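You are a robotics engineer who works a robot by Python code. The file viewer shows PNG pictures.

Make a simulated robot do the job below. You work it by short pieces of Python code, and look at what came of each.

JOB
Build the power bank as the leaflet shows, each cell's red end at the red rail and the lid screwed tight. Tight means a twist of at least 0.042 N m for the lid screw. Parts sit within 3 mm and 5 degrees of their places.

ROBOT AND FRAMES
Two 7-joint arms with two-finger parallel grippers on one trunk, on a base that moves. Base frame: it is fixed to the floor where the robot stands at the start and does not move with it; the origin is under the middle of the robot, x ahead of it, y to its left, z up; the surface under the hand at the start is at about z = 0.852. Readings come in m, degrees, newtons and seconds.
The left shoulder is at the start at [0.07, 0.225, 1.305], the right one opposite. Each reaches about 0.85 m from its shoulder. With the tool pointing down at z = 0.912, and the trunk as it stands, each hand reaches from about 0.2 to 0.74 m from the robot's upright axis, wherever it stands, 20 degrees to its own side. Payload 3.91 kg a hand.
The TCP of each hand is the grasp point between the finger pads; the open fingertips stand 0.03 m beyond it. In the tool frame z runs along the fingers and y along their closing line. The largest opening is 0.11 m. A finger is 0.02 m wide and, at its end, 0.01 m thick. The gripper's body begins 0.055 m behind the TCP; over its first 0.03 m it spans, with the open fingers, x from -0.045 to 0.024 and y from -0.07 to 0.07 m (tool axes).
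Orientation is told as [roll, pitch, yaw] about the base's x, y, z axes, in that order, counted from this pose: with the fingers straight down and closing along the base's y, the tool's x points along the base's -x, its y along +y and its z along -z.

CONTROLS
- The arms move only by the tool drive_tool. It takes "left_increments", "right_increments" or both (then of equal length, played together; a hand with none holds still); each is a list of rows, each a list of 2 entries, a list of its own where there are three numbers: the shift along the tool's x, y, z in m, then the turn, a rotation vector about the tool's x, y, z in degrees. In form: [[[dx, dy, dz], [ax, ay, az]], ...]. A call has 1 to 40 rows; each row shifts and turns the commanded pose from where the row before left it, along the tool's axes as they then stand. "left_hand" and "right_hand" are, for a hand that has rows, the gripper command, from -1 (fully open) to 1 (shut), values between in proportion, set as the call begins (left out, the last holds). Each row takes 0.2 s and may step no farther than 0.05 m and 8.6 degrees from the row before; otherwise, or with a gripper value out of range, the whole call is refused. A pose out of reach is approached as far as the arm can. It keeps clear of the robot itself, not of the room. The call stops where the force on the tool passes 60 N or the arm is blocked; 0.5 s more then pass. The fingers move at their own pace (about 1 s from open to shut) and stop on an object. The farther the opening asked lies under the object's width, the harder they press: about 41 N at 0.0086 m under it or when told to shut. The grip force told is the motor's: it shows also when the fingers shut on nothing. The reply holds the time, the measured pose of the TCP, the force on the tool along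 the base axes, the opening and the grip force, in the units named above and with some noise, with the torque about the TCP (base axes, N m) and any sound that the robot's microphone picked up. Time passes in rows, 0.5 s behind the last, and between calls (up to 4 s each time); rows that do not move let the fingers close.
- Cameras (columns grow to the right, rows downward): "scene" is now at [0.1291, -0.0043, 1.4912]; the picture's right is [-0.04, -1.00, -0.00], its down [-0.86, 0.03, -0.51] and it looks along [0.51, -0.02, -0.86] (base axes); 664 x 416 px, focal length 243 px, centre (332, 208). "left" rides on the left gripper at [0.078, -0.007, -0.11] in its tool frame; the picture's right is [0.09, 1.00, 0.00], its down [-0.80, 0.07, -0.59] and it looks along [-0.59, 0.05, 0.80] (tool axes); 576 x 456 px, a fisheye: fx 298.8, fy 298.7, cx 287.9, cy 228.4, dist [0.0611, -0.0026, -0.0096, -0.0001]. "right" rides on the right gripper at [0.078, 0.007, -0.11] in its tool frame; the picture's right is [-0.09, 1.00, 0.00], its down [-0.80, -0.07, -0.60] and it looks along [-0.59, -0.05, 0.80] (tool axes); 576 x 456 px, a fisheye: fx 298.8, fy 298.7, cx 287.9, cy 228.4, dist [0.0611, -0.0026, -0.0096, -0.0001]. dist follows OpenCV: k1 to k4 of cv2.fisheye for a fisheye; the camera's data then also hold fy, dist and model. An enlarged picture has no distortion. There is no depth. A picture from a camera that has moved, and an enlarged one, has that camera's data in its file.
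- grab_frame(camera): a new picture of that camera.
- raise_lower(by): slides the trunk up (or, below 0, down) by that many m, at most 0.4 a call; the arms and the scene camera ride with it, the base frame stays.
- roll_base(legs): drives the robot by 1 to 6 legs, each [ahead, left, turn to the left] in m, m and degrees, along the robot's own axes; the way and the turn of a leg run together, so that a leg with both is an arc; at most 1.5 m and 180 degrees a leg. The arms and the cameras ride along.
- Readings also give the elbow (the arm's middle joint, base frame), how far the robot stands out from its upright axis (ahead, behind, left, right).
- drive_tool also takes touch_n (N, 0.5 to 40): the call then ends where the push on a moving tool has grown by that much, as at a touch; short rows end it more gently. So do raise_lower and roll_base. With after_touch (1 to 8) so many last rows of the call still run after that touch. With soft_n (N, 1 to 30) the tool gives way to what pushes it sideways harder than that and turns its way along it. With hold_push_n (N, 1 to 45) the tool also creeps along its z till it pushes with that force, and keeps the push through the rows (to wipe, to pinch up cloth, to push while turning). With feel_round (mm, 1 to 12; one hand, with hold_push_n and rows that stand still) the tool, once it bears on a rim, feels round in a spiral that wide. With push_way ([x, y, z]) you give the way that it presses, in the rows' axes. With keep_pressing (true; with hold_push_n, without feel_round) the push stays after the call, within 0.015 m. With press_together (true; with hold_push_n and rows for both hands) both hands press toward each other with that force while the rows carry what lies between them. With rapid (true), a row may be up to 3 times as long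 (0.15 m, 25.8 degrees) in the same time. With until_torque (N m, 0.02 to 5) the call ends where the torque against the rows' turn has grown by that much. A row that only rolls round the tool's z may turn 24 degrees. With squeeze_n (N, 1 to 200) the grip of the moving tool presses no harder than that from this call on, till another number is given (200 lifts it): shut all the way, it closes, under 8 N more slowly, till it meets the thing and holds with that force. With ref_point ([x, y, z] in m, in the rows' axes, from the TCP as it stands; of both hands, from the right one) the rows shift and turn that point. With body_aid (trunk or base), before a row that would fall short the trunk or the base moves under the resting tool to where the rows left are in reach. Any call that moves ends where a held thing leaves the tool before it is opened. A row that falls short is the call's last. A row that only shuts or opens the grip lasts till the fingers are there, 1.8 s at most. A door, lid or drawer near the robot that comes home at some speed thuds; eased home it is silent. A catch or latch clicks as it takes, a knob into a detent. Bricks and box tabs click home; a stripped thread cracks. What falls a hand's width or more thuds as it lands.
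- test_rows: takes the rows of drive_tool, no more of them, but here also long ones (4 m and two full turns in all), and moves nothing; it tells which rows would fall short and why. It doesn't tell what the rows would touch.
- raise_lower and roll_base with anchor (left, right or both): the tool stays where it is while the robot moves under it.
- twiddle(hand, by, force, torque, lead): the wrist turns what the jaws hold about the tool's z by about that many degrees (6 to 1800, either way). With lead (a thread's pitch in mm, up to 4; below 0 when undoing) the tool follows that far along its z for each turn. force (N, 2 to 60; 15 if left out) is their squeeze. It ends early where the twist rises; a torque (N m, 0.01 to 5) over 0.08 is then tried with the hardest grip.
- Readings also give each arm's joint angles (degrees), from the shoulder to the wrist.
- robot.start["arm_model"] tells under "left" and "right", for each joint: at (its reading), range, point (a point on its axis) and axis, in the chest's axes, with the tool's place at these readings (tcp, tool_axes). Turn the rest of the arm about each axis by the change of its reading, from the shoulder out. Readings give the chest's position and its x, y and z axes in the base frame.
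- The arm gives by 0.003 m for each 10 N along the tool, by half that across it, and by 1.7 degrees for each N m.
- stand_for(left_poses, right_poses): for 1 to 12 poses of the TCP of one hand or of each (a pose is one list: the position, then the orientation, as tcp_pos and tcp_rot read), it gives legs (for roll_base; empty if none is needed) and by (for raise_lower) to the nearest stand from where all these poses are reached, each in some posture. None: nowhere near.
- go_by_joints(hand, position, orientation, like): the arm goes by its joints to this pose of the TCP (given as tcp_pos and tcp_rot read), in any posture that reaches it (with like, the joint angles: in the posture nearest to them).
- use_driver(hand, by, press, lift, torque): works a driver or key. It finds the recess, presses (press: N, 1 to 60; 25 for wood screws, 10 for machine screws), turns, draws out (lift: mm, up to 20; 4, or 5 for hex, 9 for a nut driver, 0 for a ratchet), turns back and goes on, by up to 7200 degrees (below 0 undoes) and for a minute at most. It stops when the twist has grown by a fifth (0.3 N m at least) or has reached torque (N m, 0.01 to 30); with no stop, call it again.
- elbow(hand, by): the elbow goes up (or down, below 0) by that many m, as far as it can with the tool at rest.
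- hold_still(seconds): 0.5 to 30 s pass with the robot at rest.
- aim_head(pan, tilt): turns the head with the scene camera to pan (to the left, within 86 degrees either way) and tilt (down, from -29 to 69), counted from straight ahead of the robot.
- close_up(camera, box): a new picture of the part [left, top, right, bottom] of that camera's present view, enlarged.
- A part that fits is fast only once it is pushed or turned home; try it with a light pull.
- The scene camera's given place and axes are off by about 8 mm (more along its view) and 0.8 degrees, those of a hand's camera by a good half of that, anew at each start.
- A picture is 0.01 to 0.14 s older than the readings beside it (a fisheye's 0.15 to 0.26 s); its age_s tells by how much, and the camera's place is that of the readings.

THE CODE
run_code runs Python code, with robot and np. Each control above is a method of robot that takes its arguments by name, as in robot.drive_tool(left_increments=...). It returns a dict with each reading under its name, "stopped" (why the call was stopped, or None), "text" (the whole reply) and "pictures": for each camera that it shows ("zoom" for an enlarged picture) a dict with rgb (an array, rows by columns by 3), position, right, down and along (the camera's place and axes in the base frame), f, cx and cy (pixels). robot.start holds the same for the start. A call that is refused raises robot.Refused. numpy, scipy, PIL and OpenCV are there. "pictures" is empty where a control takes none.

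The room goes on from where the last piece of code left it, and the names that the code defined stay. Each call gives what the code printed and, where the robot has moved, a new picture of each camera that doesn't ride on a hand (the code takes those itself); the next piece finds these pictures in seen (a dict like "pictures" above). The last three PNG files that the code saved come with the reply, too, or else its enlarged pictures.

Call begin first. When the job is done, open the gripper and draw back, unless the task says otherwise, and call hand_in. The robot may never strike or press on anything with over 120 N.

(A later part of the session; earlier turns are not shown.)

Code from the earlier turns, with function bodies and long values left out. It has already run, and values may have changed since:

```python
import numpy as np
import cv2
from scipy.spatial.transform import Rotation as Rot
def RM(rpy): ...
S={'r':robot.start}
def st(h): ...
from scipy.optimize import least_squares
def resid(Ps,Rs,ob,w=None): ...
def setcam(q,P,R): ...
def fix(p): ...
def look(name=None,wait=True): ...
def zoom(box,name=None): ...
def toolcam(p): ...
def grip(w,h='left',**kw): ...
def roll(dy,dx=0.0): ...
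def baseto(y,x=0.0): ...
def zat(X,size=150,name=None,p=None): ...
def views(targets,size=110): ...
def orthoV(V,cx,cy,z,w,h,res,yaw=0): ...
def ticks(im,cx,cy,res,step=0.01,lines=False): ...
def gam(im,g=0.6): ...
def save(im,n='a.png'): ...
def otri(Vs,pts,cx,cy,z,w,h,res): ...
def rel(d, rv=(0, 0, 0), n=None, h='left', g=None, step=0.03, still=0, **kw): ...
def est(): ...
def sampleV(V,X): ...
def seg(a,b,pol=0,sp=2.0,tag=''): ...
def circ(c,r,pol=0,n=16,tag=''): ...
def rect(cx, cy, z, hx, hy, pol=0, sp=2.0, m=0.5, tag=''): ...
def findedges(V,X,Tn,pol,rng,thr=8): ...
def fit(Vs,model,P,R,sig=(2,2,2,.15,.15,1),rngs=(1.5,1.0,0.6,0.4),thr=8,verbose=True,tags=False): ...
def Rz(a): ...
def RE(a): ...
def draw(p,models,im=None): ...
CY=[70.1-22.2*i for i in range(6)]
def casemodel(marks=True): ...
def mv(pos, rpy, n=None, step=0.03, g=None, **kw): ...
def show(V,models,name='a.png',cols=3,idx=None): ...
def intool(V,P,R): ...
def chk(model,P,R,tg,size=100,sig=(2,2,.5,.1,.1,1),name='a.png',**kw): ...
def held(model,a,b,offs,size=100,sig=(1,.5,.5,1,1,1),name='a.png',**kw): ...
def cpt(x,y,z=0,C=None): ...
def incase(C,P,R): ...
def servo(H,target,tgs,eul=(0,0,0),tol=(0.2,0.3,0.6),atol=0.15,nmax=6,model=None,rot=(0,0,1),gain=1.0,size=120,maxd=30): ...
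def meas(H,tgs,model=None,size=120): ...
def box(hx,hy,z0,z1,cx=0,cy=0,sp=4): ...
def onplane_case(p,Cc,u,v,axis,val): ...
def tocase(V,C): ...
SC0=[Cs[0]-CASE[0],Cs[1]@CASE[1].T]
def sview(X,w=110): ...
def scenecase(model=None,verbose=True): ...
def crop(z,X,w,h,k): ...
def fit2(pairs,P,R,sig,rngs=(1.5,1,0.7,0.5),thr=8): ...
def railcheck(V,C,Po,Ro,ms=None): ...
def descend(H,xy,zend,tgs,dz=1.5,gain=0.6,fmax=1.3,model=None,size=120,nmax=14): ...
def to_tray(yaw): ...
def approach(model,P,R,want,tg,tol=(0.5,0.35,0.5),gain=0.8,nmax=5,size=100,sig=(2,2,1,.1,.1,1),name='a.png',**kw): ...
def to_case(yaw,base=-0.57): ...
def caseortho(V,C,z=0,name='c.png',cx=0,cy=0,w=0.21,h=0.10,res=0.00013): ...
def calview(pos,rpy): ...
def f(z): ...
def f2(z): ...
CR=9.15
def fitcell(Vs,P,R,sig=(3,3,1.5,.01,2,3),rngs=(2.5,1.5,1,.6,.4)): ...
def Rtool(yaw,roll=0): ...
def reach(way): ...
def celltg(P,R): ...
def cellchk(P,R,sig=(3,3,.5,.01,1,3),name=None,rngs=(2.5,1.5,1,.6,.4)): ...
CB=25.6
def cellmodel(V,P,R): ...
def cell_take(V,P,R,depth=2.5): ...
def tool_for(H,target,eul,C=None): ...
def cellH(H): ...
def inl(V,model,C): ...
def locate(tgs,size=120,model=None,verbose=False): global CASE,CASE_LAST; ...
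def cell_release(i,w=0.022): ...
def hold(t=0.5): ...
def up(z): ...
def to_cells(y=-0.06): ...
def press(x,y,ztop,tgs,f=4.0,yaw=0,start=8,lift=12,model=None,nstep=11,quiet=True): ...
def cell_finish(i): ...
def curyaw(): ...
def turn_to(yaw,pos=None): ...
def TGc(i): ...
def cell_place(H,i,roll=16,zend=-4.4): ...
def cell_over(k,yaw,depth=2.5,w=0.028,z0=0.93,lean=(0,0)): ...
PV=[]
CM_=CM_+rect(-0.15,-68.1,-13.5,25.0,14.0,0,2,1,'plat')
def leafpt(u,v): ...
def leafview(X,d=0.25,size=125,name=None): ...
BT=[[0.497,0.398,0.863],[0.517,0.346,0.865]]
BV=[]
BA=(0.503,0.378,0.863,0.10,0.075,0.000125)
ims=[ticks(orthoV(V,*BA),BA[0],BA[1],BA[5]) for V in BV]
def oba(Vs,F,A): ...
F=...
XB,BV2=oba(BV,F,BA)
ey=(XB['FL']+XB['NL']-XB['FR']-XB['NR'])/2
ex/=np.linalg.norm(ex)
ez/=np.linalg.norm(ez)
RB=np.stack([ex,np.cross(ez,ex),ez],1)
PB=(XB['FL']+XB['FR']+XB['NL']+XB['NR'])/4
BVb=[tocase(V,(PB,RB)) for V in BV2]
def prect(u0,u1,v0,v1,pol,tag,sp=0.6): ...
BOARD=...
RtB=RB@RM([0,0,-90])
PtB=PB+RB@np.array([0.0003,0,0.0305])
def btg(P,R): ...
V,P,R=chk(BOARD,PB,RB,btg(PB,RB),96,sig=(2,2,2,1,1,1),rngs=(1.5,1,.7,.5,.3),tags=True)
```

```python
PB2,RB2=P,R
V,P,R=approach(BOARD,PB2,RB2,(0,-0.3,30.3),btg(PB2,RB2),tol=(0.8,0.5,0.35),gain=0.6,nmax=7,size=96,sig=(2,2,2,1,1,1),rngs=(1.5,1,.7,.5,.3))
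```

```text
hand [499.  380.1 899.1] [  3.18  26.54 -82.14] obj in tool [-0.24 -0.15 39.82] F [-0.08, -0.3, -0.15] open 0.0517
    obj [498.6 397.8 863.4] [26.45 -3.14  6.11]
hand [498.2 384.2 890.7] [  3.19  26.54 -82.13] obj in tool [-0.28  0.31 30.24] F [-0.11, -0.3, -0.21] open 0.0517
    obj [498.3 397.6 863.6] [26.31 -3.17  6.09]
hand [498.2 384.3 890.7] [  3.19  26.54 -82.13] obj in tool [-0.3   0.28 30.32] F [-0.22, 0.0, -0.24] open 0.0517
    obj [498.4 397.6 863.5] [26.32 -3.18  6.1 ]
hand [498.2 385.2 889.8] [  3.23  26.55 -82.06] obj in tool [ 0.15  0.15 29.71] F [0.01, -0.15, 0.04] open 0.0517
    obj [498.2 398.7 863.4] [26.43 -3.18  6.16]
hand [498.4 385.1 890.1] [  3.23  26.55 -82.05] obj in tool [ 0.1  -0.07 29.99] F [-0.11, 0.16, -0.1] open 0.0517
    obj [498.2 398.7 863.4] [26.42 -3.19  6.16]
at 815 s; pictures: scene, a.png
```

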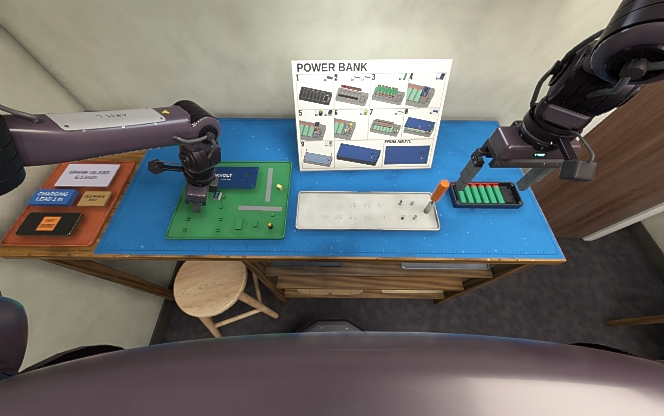

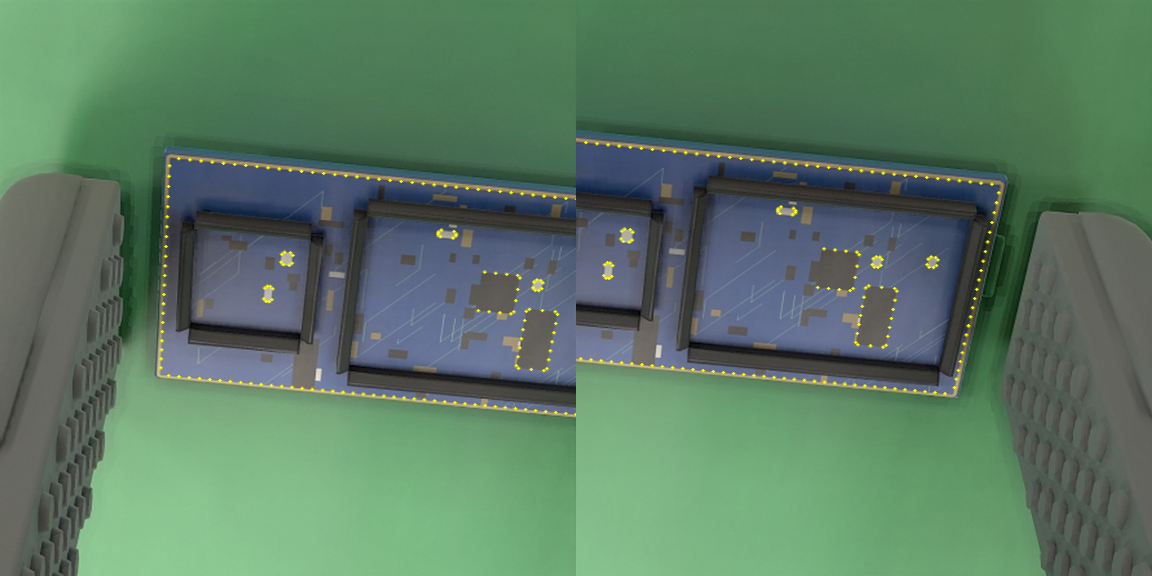

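```python
kwb=dict(sig=(2,2,2,1,1,1),rngs=(1.5,1,.7,.5,.3))
for i in range(5):
    z_=intool(V,P,R)[0][2]*1000
    if 30.25<z_<30.8: break
    rel(R[:,2]*np.clip((30.5-z_)*0.7,-.5,.5)/1000); V,P,R=chk(BOARD,PB2,RB2,btg(PB2,RB2),96,name=None,verbose=False,**kwb)
r=grip(0.036,squeeze_n=6); hold(0.5); st('left')
V,P,R=chk(BOARD,PB2,RB2,btg(PB2,RB2),96,**kwb)
```

```text
hand [498.4 385.1 890.1] [  3.23  26.55 -82.05] obj in tool [ 0.14 -0.06 29.99] F [0.06, -0.17, 0.51] open 0.0517
hand [498.1 384.9 891.6] [  3.16  26.53 -82.11] obj in tool [-0.34 -0.28 31.12] F [-0.22, 0.05, -0.21] open 0.0517
hand [497.  385.7 892.6] [  3.2   26.52 -82.04] obj in tool [-1.47  0.5  30.91] F [-0.12, -0.71, -0.3] open 0.0517
hand [497.7 384.7 890.7] [  3.14  26.55 -82.1 ] obj in tool [ 0.12  0.32 30.35] F [-0.12, -0.05, 0.09] open 0.0517
left t 821.0 pos [0.4979, 0.3847, 0.8908] rot [2.9, 26.6, -82.3] F [-0.2, 0.2, 0.7] T [0.01, 0.03, 0.02] open 0.0456 grip 4.7 stopped None
fit [498.47 397.94 864.43] [25.56 -3.27  6.57] inliers 189 / 204 med 0.018
hand [498.9 384.6 890.5] [  2.88  26.55 -82.29] obj in tool [ 0.28 -0.08 29.27] F [0.26, 0.17, 0.05] open 0.0456
at 822 s; pictures: scene, a.png
```

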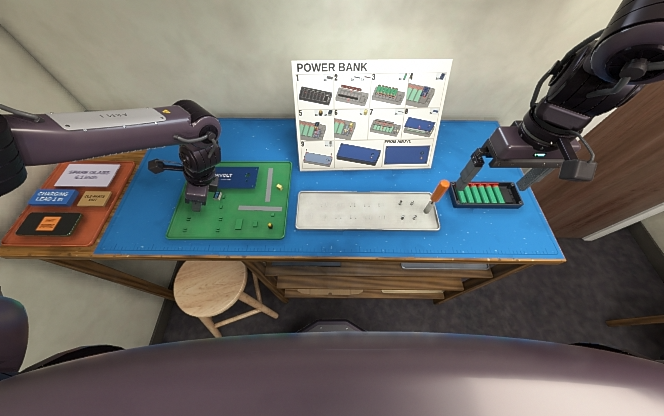

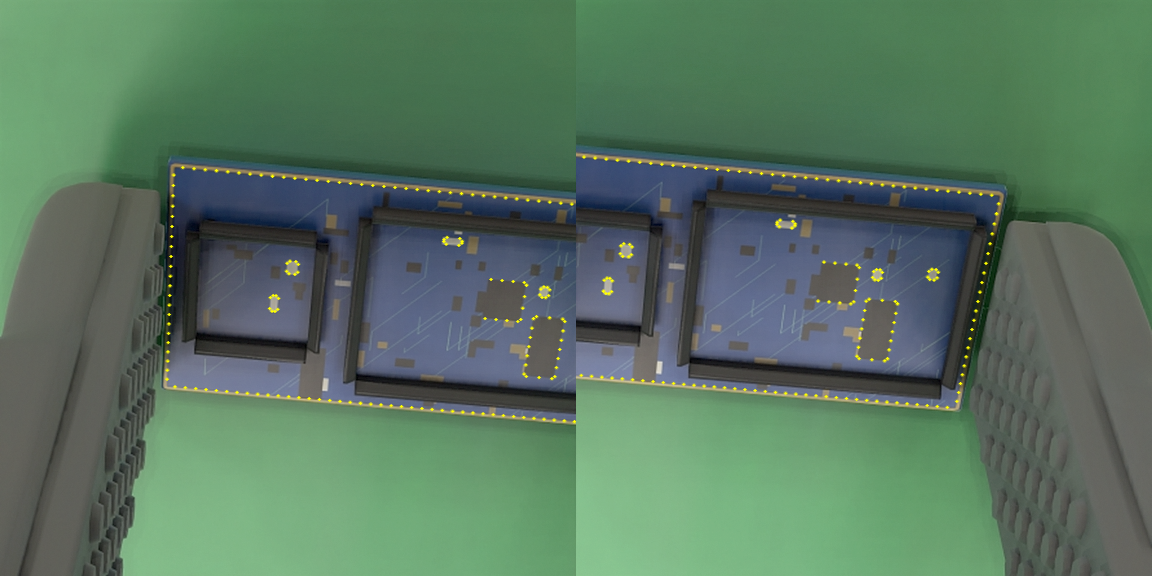

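```python
H=intool(V,P,R)
rel(R[:,2]*0.003,n=3); V,P,R=held(BOARD,*H,[[-.011,0,0],[.011,0,0]],96,name=None,**kwb); H=intool(V,P,R)
grip(0.036,squeeze_n=10)
V,P,R=held(BOARD,*H,[[-.011,0,0],[.011,0,0]],96,**kwb); H=intool(V,P,R); print(Rot.from_matrix(H[1]@RM([0,0,-90])).as_rotvec()*57.3); st('left')
```

```text
fit [498.15 396.69 870.11] [26.29 -3.33  6.65] inliers 169 / 204 med 0.021
hand [498.9 383.3 894.7] [  2.92  26.59 -82.23] obj in tool [ 1.   -0.36 27.97] F [0.1, -0.28, -0.17] open 0.0456
fit [497.94 396.7  870.42] [26.67 -3.7   6.64] inliers 183 / 204 med 0.023
hand [498.6 383.2 894.5] [  3.4   26.56 -81.99] obj in tool [ 1.26 -0.43 27.52] F [-0.12, -0.01, -0.26] open 0.0454
[-0.5172  0.0751 -0.4311]
left t 825.1 pos [0.4979, 0.3831, 0.8939] rot [3.4, 26.5, -82.0] F [0.2, 0.6, -0.4] T [-0.06, 0.01, 0.03] open 0.0454 grip 7.8 stopped None
at 825 s; pictures: scene, a.png
```

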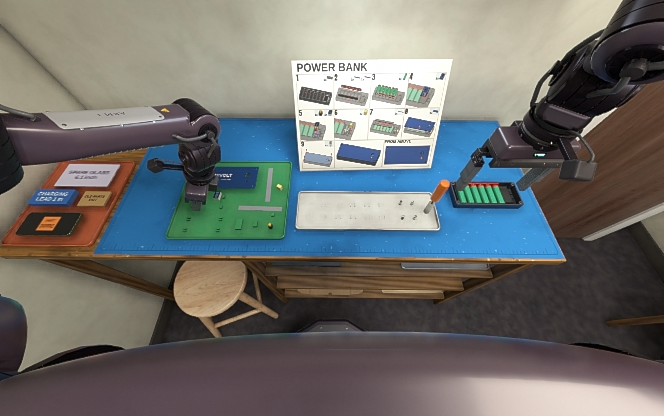

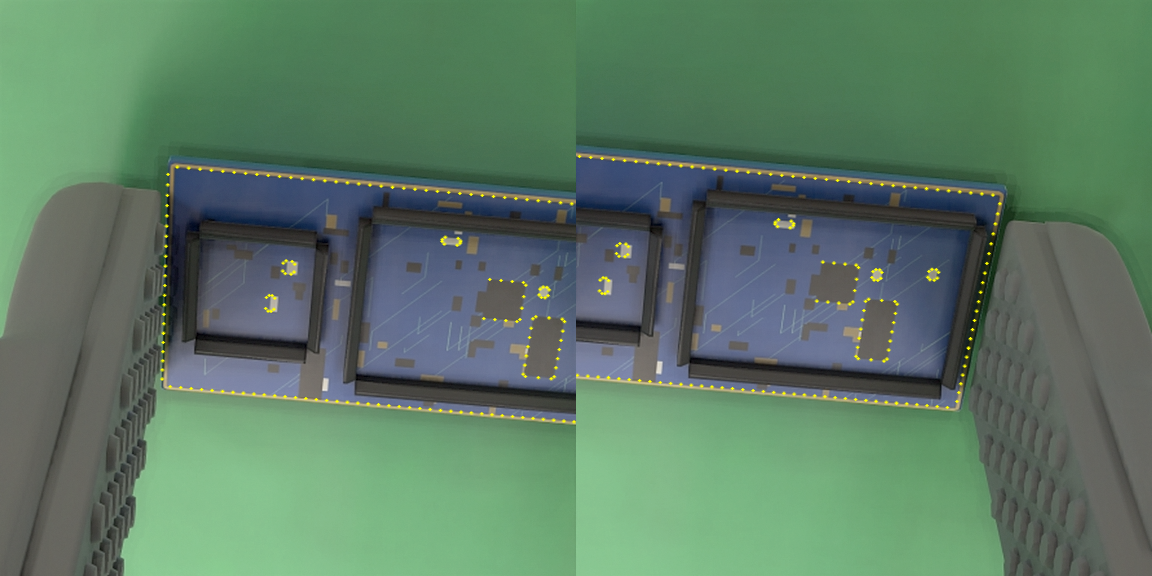

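```python
BOARDH=[m for m in BOARD if m[3]!='gold-x']
kwb2=dict(sig=(2,2,2,1,1,1),rngs=(.7,.5,.3,.3))
V,P,R=held(BOARDH,np.array([0,0,0.030]),RM([0,0,-90]).T,[[-.011,0,0],[.011,0,0]],96,tags=True,**kwb2); H=intool(V,P,R); print(Rot.from_matrix(H[1]@RM([0,0,-90])).as_rotvec()*57.3)
SV=sview(P+SC0[0],w=60); save(cv2.resize(gam(SV[0]['rgb'],0.7),None,fx=2,fy=2,interpolation=cv2.INTER_CUBIC),'b.png')
```

```text
fit [498.34 396.6  868.87] [25.73 -3.33  6.7 ] inliers 177 / 182 med 0.016
{'d+x': (0.0, 11), 'd+y': (0.0, 7), 'd-x': (0.02, 7), 'd-y': (-0.01, 7), 'gold+x': (-0.0, 17), 'gold+y': (-0.02, 44), 'gold-y': (-0.01, 44), 'w+x': (0.04, 10), 'w+y': (0.03, 10), 'w-x': (0.02, 10), 'w-y': (-0.04, 10)}
hand [498.6 383.2 894.5] [  3.4   26.56 -81.99] obj in tool [ 0.48 -0.12 28.88] F [-0.15, -0.25, -0.28] open 0.0454
[-0.1647 -0.8578 -0.3184]
at 826 s; pictures: scene, a.png, b.png
```

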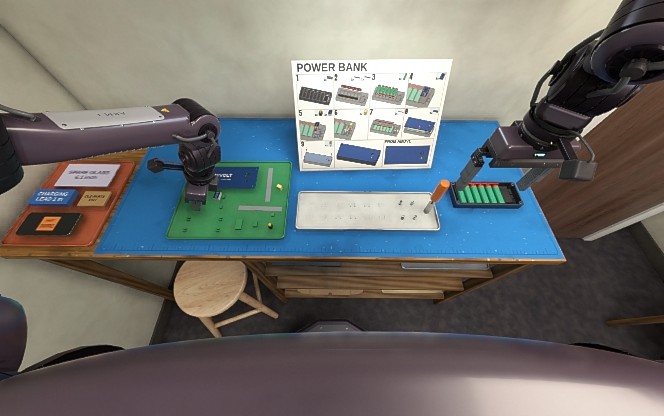

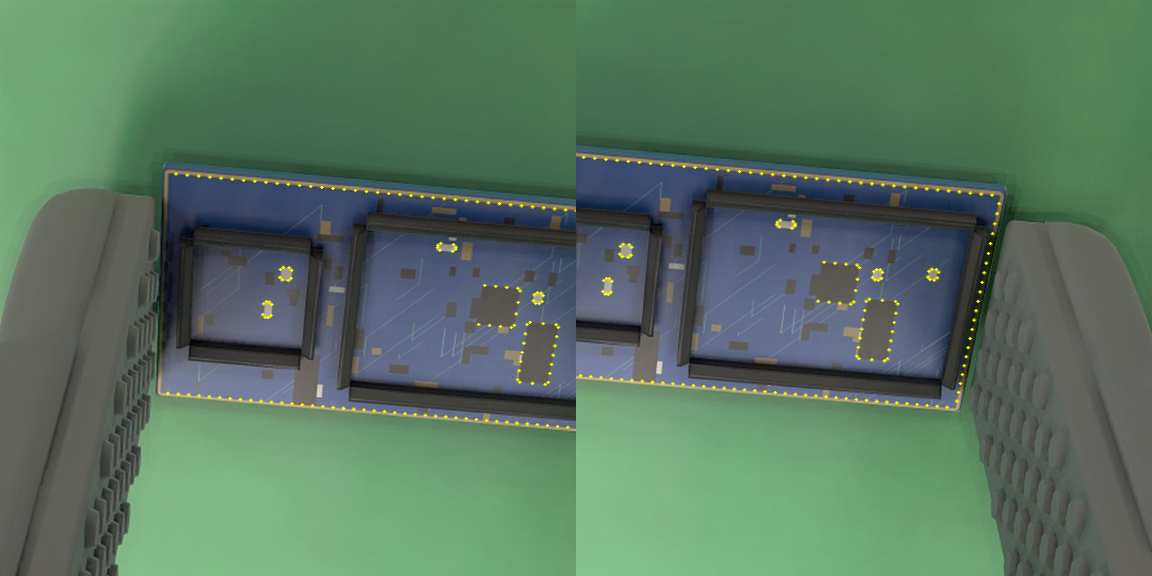

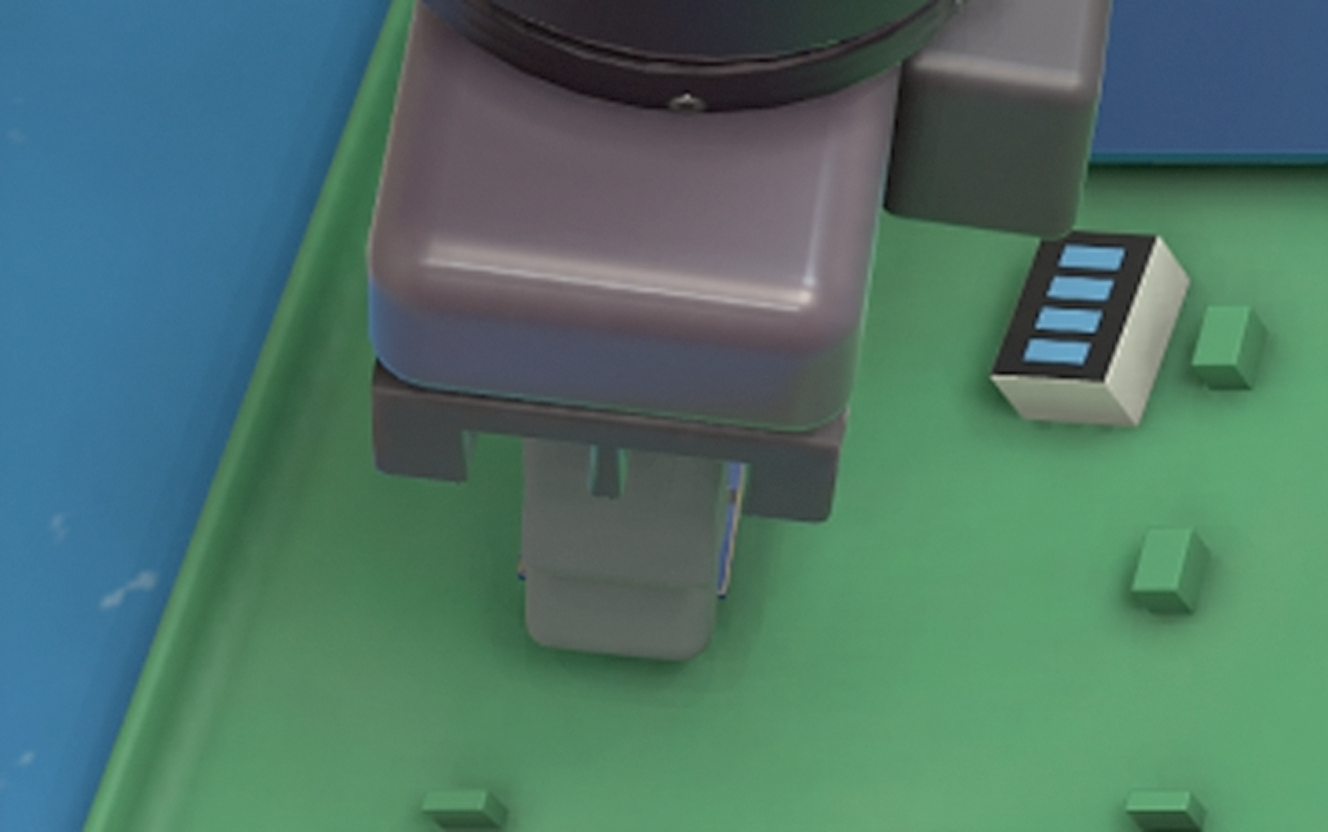

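```python
HD=H
rel([0,0,0.008],n=4)
Pt=np.array([0.497,0.397,0.908]); mv(Pt,[0,0,-90],n=12)
hold(3)
V,P,R=held(BOARDH,*HD,[[-.011,0,0],[.011,0,0]],96,**kwb2); HD=intool(V,P,R); print(Rot.from_matrix(HD[1]@RM([0,0,-90])).as_rotvec()*57.3); st('left')
```

```text
fit [496.58 396.95 880.34] [-0.58 -0.04  0.07] inliers 180 / 182 med 0.016
hand [496.9 396.5 909.5] [ -0.41   0.33 -90.34] obj in tool [ 0.32 -0.1  29.18] F [-0.36, 0.01, 0.18] open 0.0454
[-0.4492 -0.9091 -0.409 ]
left t 833.9 pos [0.4967, 0.3966, 0.9097] rot [-0.4, 0.3, -90.3] F [-0.7, 0.1, -0.4] T [0.05, -0.02, 0.01] open 0.0454 grip 7.5 stopped None
at 834 s; pictures: scene, a.png
```

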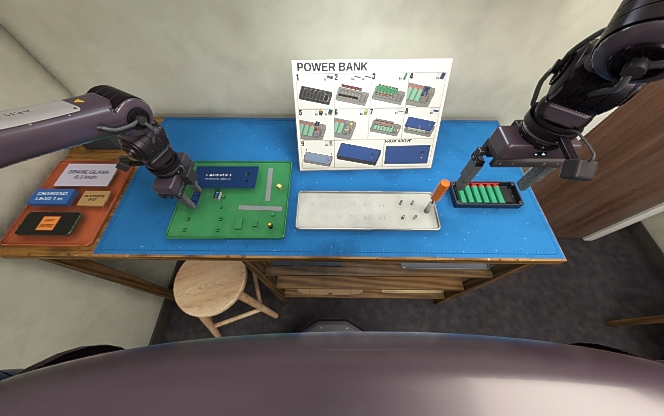

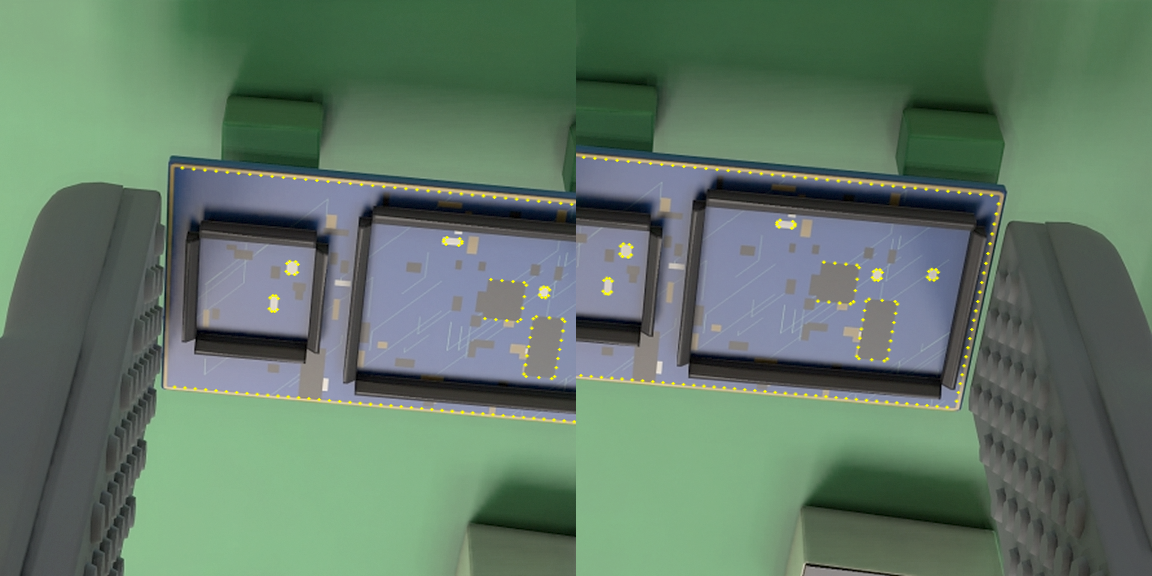

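```python
to_case(-90,-0.60)
Pt,Rt=tool_for(HD,(-0.15,-68.1,8),(0,0,0))
mv(Pt+[0,0,0.06],Rt); mv(Pt,Rt,step=0.012)
V,P,R=held(BOARDH,*HD,[[-.011,0,0],[.011,0,0]],96,name=None,**kwb2); HD=intool(V,P,R)
TGb=[(-25,-72,-3),(25,-72,-3),(-25,-25,-3),(25,-25,-3),(-25,20,-3),(25,20,-3)]
V,C,Po,Ro=servo(HD,(-0.15,-68.1,4),TGb,rot=(1,1,1),gain=0.7,tol=(0.5,0.5,2.5),atol=0.35,nmax=4)
show(V,[(CM_,*C),(BOARDH,Po,Ro)],idx=[1,2,3,4],cols=2); print(S['inl'])
```

```text
base [0.003, -0.6042, -0.4] None
fit [ 527.77 -512.63  882.25] [ 0.08 -0.16  0.32] inliers 182 / 182 med 0.015
hand [ 528.1 -513.5  911.4] [ -0.47   1.08 -90.16] obj in tool [ 0.32 -0.11 29.16] F [0.09, 0.05, -0.19] open 0.0454
0 obj [ -1.31 -67.15   8.39] [ 0.05 -0.17  0.09] case dev [ 0.6 -0.1 -0.2] F [-0.12, -0.02, -0.11]
1 obj [ -0.5  -68.51   5.17] [ 0.01 -0.11  0.09] case dev [-0.2 -0.5  0.8] F [0.04, 0.17, -0.21]
151
at 849 s; pictures: scene, a.png
```

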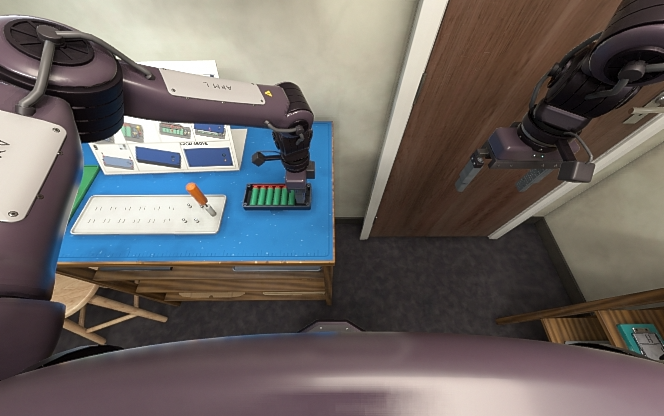

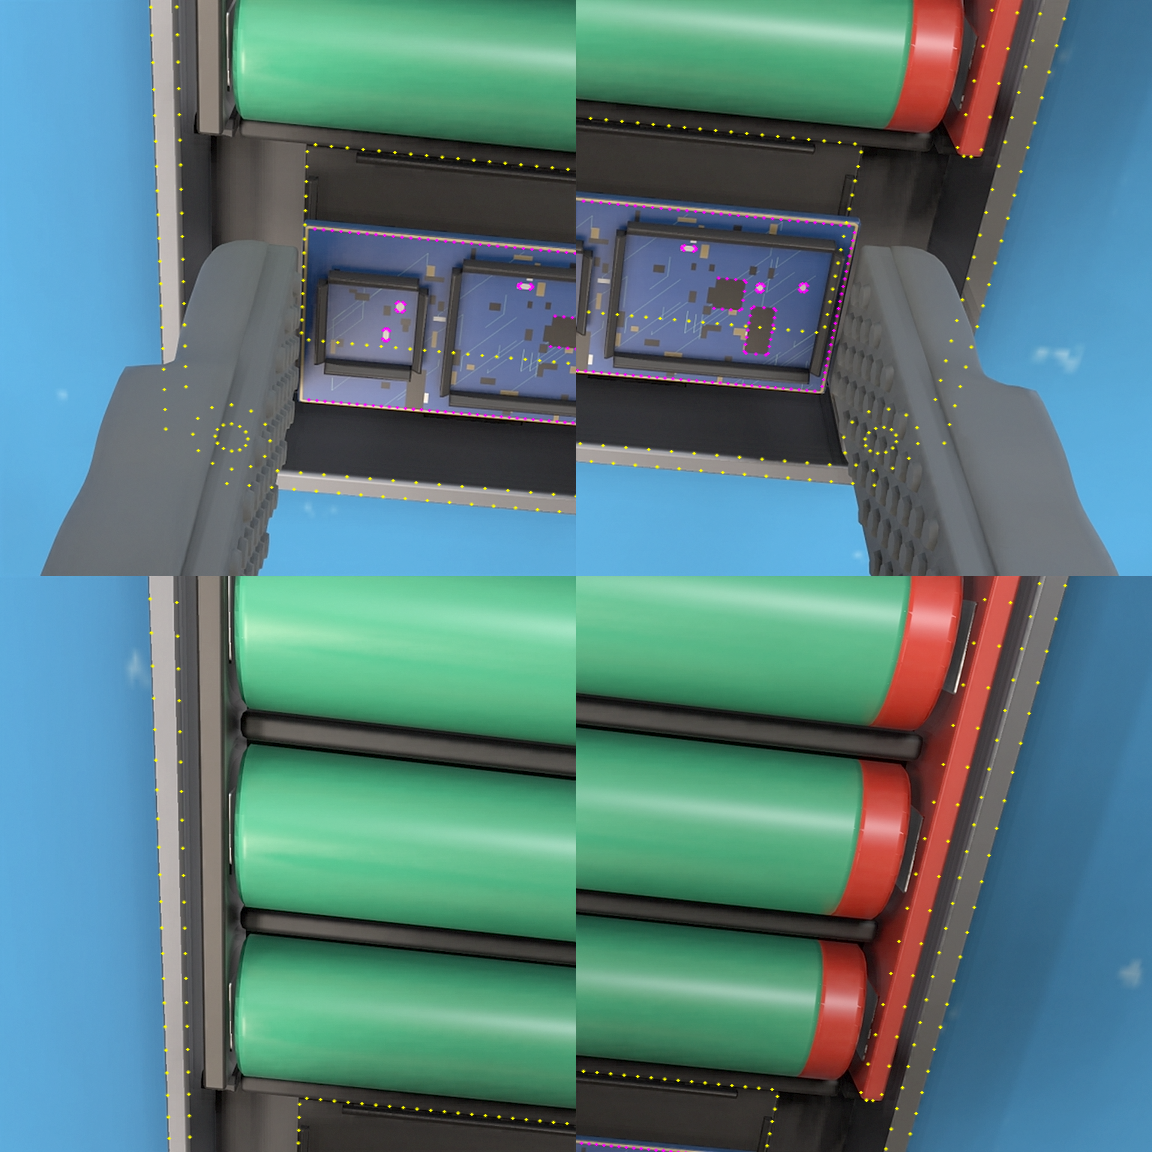

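```python
V,C,Po,Ro=descend(HD,(-0.15,-68.1),-9.3,TGb,dz=2.0,gain=0.55,fmax=0.9)
Vz=views([cpt(-14,-64,-11),cpt(14,-64,-11)],96); show(Vz,[(CM_,*C),(BOARDH,Po,Ro)])
```

```text
0 obj [ -0.37 -68.5    5.18] [ 0.03 -0.12  0.09] case dev [-0.2 -0.3  0.6] F [-0.07, -0.06, 0.38]
1 obj [ -1.18 -68.52   2.94] [ 0.04 -0.13  0.02] case dev [0.4 0.8 0.7] F [0.11, 0.21, 0.17]
2 obj [ -0.81 -67.51   1.05] [ 0.06 -0.1   0.1 ] case dev [-0.1 -0.4 -0. ] F [0.1, 0.21, -0.04]
3 obj [ -0.8  -67.51  -0.67] [ 0.03 -0.09  0.02] case dev [ 0.5  0.1 -0.3] F [0.07, -0.18, 0.18]
4 obj [ -2.03 -65.09   0.21] [-0.   -0.17  0.14] case dev [ 1.  -2.4 -2.5] F [-0.38, -0.07, -0.07]
5 obj [  0.25 -69.94  -5.11] [-0.02 -0.09  0.05] case dev [0.7 0.9 0.6] F [0.13, -0.33, -0.57]
6 obj [ -1.74 -64.91  -3.4 ] [-0.02 -0.12  0.11] case dev [ 1.  -1.4 -2.4] F [-0.2, 0.05, -0.03]
7 obj [ -0.62 -65.91  -5.76] [ 0.01 -0.1   0.14] case dev [ 1.  -1.6 -1.3] F [0.36, -0.21, 0.0]
8 obj [ -0.15 -66.74  -7.42] [-0.06 -0.07  0.12] case dev [ 0.5 -1.  -1.3] F [-0.21, -0.36, 0.94]
at 858 s; pictures: scene, a.png
```

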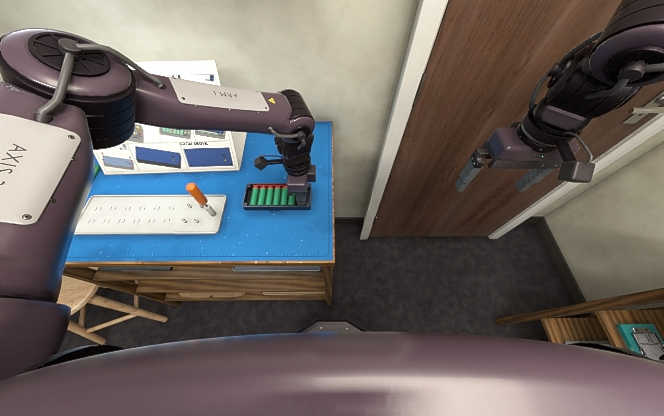

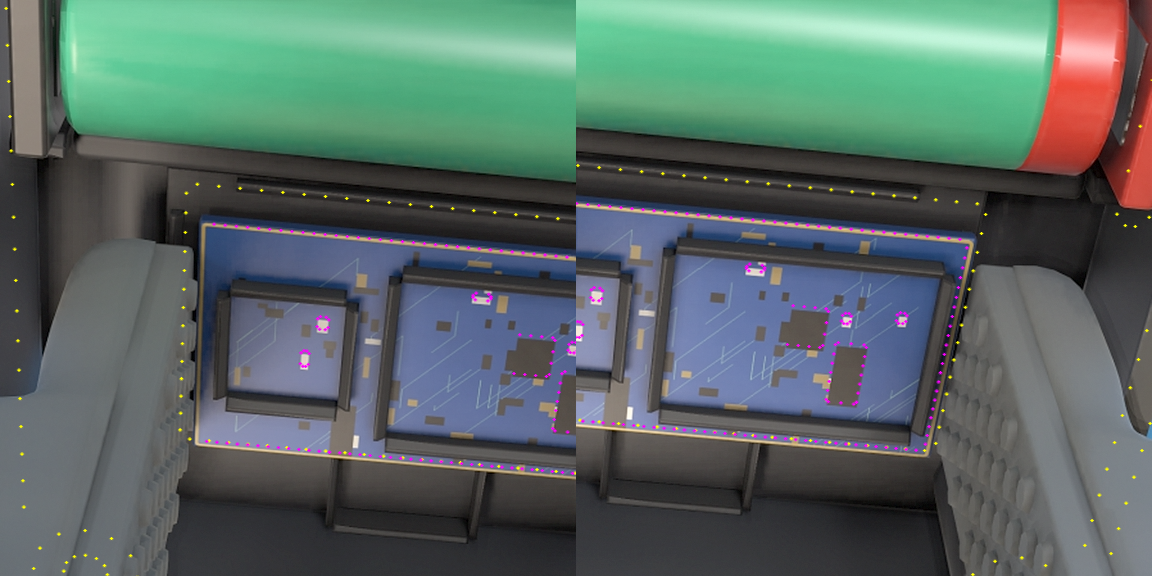

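```python
rel([0,0,0.003],n=2)
CASE=(np.array([0.52805,-0.4455,0.87445]),RE([0,0,0.18]))
CP=[]
for i in range(6):
    P_,R_=fitcell(PV,np.array([0,CY[i],-11.4])/1000,np.eye(3),(1,1,1,.01,.3,.5),(1,.6,.4)); CP.append(P_*1000)
def cellsil(cam):
    m=[]
    for c in CP:
        o=cam-c; D=np.hypot(o[1],o[2]); ph=np.arctan2(o[1],o[2]); al=np.arccos(CR/D)
        for s in(1,-1):
            t=ph+s*al
            if abs(ph)>0.55 or (abs(t)>np.pi/2+0.15): continue
            a=c+[-28,CR*np.sin(t),CR*np.cos(t)]; b=c+[22,CR*np.sin(t),CR*np.cos(t)]
            m+=seg(b,a,1,3.5,'sil') if s>0 else seg(a,b,1,3.5,'sil')
        for t in np.linspace(-.6,.6,5)+ph*0.5: m.append(((c+[CB,CR*np.sin(t),CR*np.cos(t)])/1000,np.array([0,np.cos(t),-np.sin(t)]),0,'band'))
    return m
USE={'cells':True}
def fullmodel(V,model=None):
    model=CM_ if model is None else model
    return model+(cellsil(CASE[1].T@(V[0]['position']-CASE[0])*1000) if USE['cells'] else [])
def locate(tgs,size=120,model=None,verbose=False):
    global CASE,CASE_LAST
    V=views([cpt(*t) for t in tgs],size); cand=[]; model=fullmodel(V,model)
    for d,rg in(([0,0,0],(1.2,1,.6,.4)),([0,0,0],(2.5,1.5,1,.6,.4)),([1.0,0,0],(1,.8,.6,.4)),([-1.0,0,0],(1,.8,.6,.4)),([0,1.0,0],(1,.8,.6,.4)),([0,-1.0,0],(1,.8,.6,.4))):
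        C=fit([V],model,CASE[0]+np.array(d)/1000,CASE[1],sig=(1.5,1.5,.5,.12,.12,.4),rngs=rg,verbose=False); k=inl(V,model,C)
        cand.append((k-3*np.sum(((C[0]-CASE[0])/[.001,.001,.0006])**2),k,C))
    _,k,C=max(cand,key=lambda t:t[0]); CASE_LAST=C; S['inl']=k; S['model']=model
    if verbose: print('case',(C[0]*1000).round(2),Rot.from_matrix(C[1]).as_euler('xyz',degrees=True).round(2),'inliers',k,[c[1] for c in cand])
    if k>80:
        CASE=(CASE[0]+0.15*(C[0]-CASE[0]),Rot.from_rotvec(0.15*Rot.from_matrix(C[1]@CASE[1].T).as_rotvec()).as_matrix()@CASE[1])
    else: print('few inliers',k)
    return V,C
V,P,R=held(BOARDH,*HD,[[-.011,0,0],[.011,0,0]],96,name=None,**kwb2); HD=intool(V,P,R)
V,C=locate(TGb,verbose=True); fit([V],S['model'],*C,sig=(1.5,1.5,.5,.12,.12,.4),rngs=(.6,.4),tags=True)
p=V[0]; Po,Ro=p['P']+p['Rt']@HD[0],p['Rt']@HD[1]; print(incase(C,Po,Ro))
show(V,[(S['model'],*C),(BOARDH,Po,Ro)],idx=[1,2,3,4],cols=2)
```

```text
fit2 [  0.03  70.48 -11.15] [-0.    0.03 -0.07] {'band': (0.04, 49), 'disc': (0.02, 16), 'e0': (0.01, 28), 'e1': (-0.15, 46), 'side+1': (0.01, 120), 'side-1': (-0.0, 81)}
fit2 [ -0.    47.79 -10.63] [ 0.   -0.05 -0.21] {'band': (0.09, 39), 'disc': (0.05, 16), 'e0': (-0.0, 30), 'e1': (-0.12, 36), 'side+1': (0.0, 119), 'side-1': (-0.04, 74)}
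fit2 [-0.34 24.87 -9.7 ] [ 0.    0.01 -0.17] {'band': (0.02, 37), 'disc': (0.06, 15), 'e0': (-0.24, 33), 'e1': (-0.21, 35), 'side+1': (0.01, 72), 'side-1': (0.01, 120)}
fit2 [ -0.     3.71 -11.15] [ 0.   -0.03 -0.02] {'band': (-0.01, 51), 'disc': (0.0, 16), 'e0': (0.04, 34), 'e1': (-0.18, 48), 'side+1': (-0.02, 120), 'side-1': (0.01, 120)}
fit2 [ -0.01 -18.59 -11.09] [ 0.   -0.11 -0.06] {'band': (-0.01, 51), 'disc': (-0.03, 15), 'e0': (0.07, 34), 'e1': (-0.21, 51), 'side+1': (0.02, 120), 'side-1': (-0.09, 118)}
fit2 [ -0.02 -40.88 -11.11] [ 0.   -0.14 -0.07] {'band': (-0.01, 51), 'disc': (-0.06, 17), 'e0': (0.09, 33), 'e1': (-0.17, 51), 'side+1': (0.02, 120), 'side-1': (-0.03, 118)}
fit [ 529.86 -515.97  866.31] [ 0.39 -0.45  0.26] inliers 182 / 182 med 0.013
hand [ 530.2 -516.7  895. ] [ -0.48   1.02 -90.24] obj in tool [ 0.24 -0.07 28.71] F [0.22, -0.03, -0.13] open 0.0454
case [ 528.26 -446.19  874.01] [ 0.03 -0.    0.16] inliers 226 [224, 224, 224, 224, 226, 222]
fit [ 528.26 -446.2   873.98] [ 0.04 -0.02  0.16] inliers 242 / 721 med 0.086
{'band': (-0.02, 20), 'boss': (-0.25, 3), 'hole': (-0.03, 3), 'in+x': (0.2, 34), 'in-x': (-0.32, 20), 'in-y': (0.09, 17), 'out+x': (0.01, 37), 'out-x': (-0.0, 34), 'out-y': (-0.21, 20), 'plat+x': (-0.45, 14), 'plat+y': (-0.05, 24), 'plat-x': (0.02, 5), 'plat-y': (0.39, 13), 'red+x': (-0.12, 22), 'red-x': (0.29, 22), 'red-y': (0.2, 2), 'sil': (-0.05, 81)}
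(array([  1.41, -69.79,  -7.67]), array([ 0.36, -0.45,  0.09]))
at 861 s; pictures: scene, a.png
```

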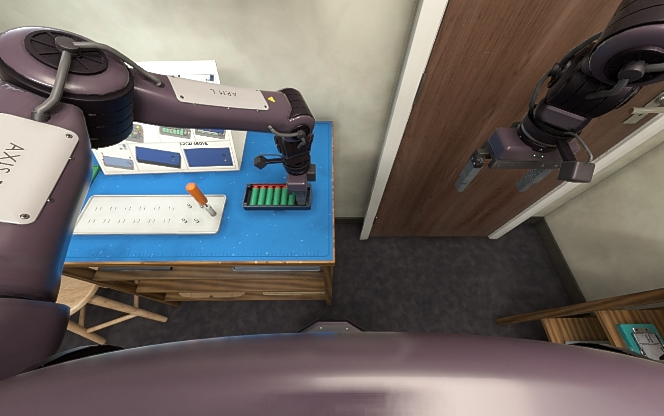

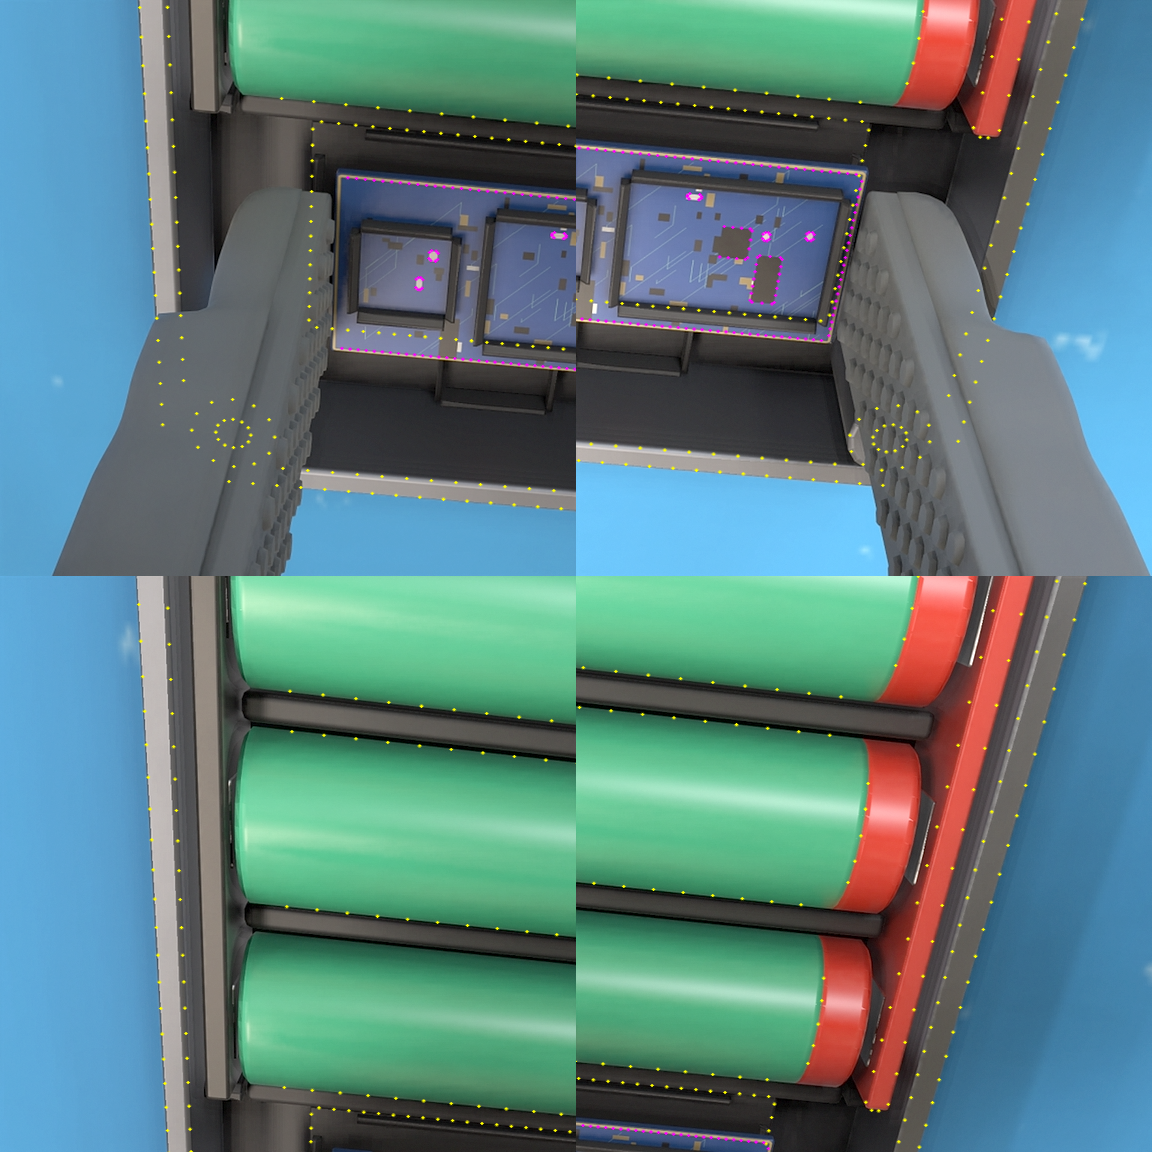

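```python
for i in (1,2): fitcell(PV,np.array([0,70.45-22.27*i,-11.12])/1000,np.eye(3),(1,1,1,.01,.3,.5),(.4,.3))
CY=[70.45-22.27*i for i in range(6)]
CP=[np.array([0,y,-11.12]) for y in CY]
V,C,Po,Ro=servo(HD,(-0.1,-68.0,-7.5),TGb,rot=(1,1,1),gain=0.65,tol=(0.3,0.3,1.0),atol=0.5,nmax=6)
V,C,Po,Ro=descend(HD,(-0.1,-68.0),-11.6,TGb,dz=1.2,gain=0.5,fmax=0.9)
Vz=views([cpt(-14,-64,-11),cpt(14,-64,-11)],96); show(Vz,[(CM_,*C),(BOARDH,Po,Ro)])
```

```text
fit2 [  0.04  48.27 -11.14] [-0.   -0.   -0.15] {'band': (-0.0, 36), 'disc': (0.01, 15), 'e0': (0.04, 32), 'e1': (-0.29, 28), 'side+1': (-0.0, 119), 'side-1': (-0.05, 64)}
fit2 [  0.03  26.03 -11.22] [ 0.   -0.06 -0.17] {'band': (-0.01, 38), 'disc': (0.0, 15), 'e0': (0.04, 34), 'e1': (-0.3, 24), 'side+1': (0.03, 110), 'side-1': (-0.06, 104)}
0 obj [  1.44 -69.82  -7.71] [ 0.36 -0.44  0.11] case dev [ 0.1 -0.5 -0.3] F [0.1, -0.15, -0.45]
1 obj [  0.15 -68.85  -7.77] [-0.15  0.21  0.12] case dev [-0.1 -0.   0.4] F [-0.43, 0.33, -0.2]
2 obj [ -0.46 -67.72  -7.56] [-0.08  0.12  0.16] case dev [-0.  -0.2  0.4] F [-0.34, 0.19, -0.35]
3 obj [ -0.39 -68.85  -8.4 ] [-0.08  0.16  0.13] case dev [ 0.4  0.1 -0.2] F [-0.14, -0.08, -0.1]
4 obj [  0.07 -67.68  -7.89] [-0.14  0.22  0.17] case dev [ 0.3 -0.3 -0.1] F [0.34, -0.39, 0.17]
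5 obj [  0.38 -68.7   -7.27] [-0.1   0.15  0.14] case dev [0.1 0.6 0.6] F [-0.07, 0.04, -0.22]
6 obj [  0.08 -67.51  -6.91] [-0.09  0.12  0.12] case dev [-0.   0.5  0.1] F [0.53, 0.11, 0.03]
0 obj [ -0.01 -67.6   -6.93] [-0.1   0.12  0.13] case dev [0.  0.5 0.1] F [-0.07, 0.02, -0.24]
1 obj [ -0.86 -67.57  -8.79] [-0.05  0.18  0.14] case dev [0.6 0.4 0.6] F [0.08, -0.27, 0.03]
2 obj [  0.35 -67.61  -9.61] [-0.06  0.1   0.14] case dev [-0.1 -0.4  0.2] F [-0.21, -0.66, 0.16]
3 obj [  0.08 -67.57 -10.66] [-0.02  0.17  0.14] case dev [-0.7 -0.1  0.2] F [0.22, 0.02, 0.62]
4 obj [  0.8  -68.75 -10.89] [-0.14 -0.1   0.21] case dev [ 0.8 -0.1 -0.3] F [0.16, -0.25, 3.72]
at 872 s; pictures: scene, a.png
```

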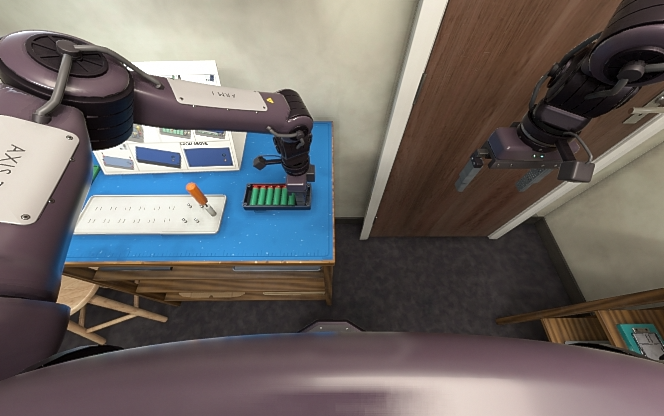

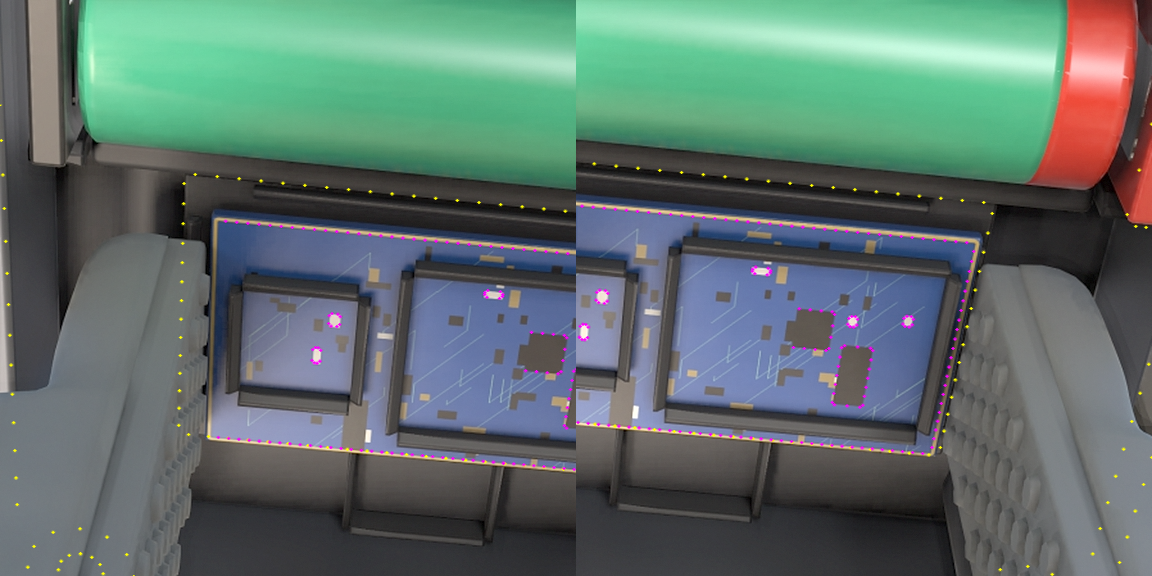

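```python
def hunt(H,target,tgs,tol=(0.25,0.25,0.5),gain=0.5,nmax=14,model=None):
    for i in range(nmax):
        V,C=locate(tgs,model=model); p=V[0]; Po,Ro=p['P']+p['Rt']@H[0],p['Rt']@H[1]; a,e=incase(C,Po,Ro); d=np.array(target)-a
        print(i,a,e,S['r']['left_mean force'])
        if np.all(abs(d)<tol): return V,C,Po,Ro,True
        rel(C[1]@np.clip(d*gain,-1.5,1.5)/1000)
    return V,C,Po,Ro,False
rel([-0.0004,0.0004,0.002])
V,P,R=held(BOARDH,*HD,[[-.011,0,0],[.011,0,0]],96,name=None,**kwb2); HD=intool(V,P,R)
V,C,Po,Ro,ok=hunt(HD,(-0.1,-68.0,-10.1),TGb)
Vz=views([cpt(-14,-64,-11),cpt(14,-64,-11)],96); show(Vz,[(CM_,*C),(BOARDH,Po,Ro)]); print(ok)
```

```text
fit [ 528.76 -514.34  863.84] [0.17 0.14 0.39] inliers 182 / 182 med 0.01
hand [ 529.4 -514.8  892.6] [ -1.09   0.55 -90.17] obj in tool [ 0.23 -0.1  28.79] F [-0.05, -0.63, 0.01] open 0.0454
0 [ -0.09 -67.74 -10.59] [0.16 0.13 0.2 ] [0.09, 0.17, -0.19]
1 [ -0.09 -67.72 -10.61] [0.17 0.13 0.19] [-0.07, -0.31, 0.06]
2 [  0.12 -67.71  -9.38] [0.16 0.17 0.24] [-0.37, -0.32, -0.22]
3 [ -0.77 -67.64  -9.96] [0.11 0.15 0.19] [-0.14, 0.23, 0.09]
4 [ -0.59 -68.68  -9.88] [0.14 0.12 0.2 ] [0.29, -0.01, 0.03]
5 [  0.64 -67.62 -10.61] [0.11 0.14 0.23] [0.31, -0.15, 0.29]
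6 [ -0.23 -67.63 -10.3 ] [0.11 0.21 0.18] [0.12, 0.36, -0.26]
7 [  0.23 -68.1  -10.12] [0.18 0.21 0.21] [0.07, -0.12, -0.25]
8 [ -0.46 -68.01 -10.41] [0.08 0.21 0.19] [-0.06, -0.13, -0.24]
9 [ -0.07 -68.1  -10.19] [0.17 0.2  0.21] [-0.19, 0.03, -0.09]
True
at 884 s; pictures: scene, a.png
```

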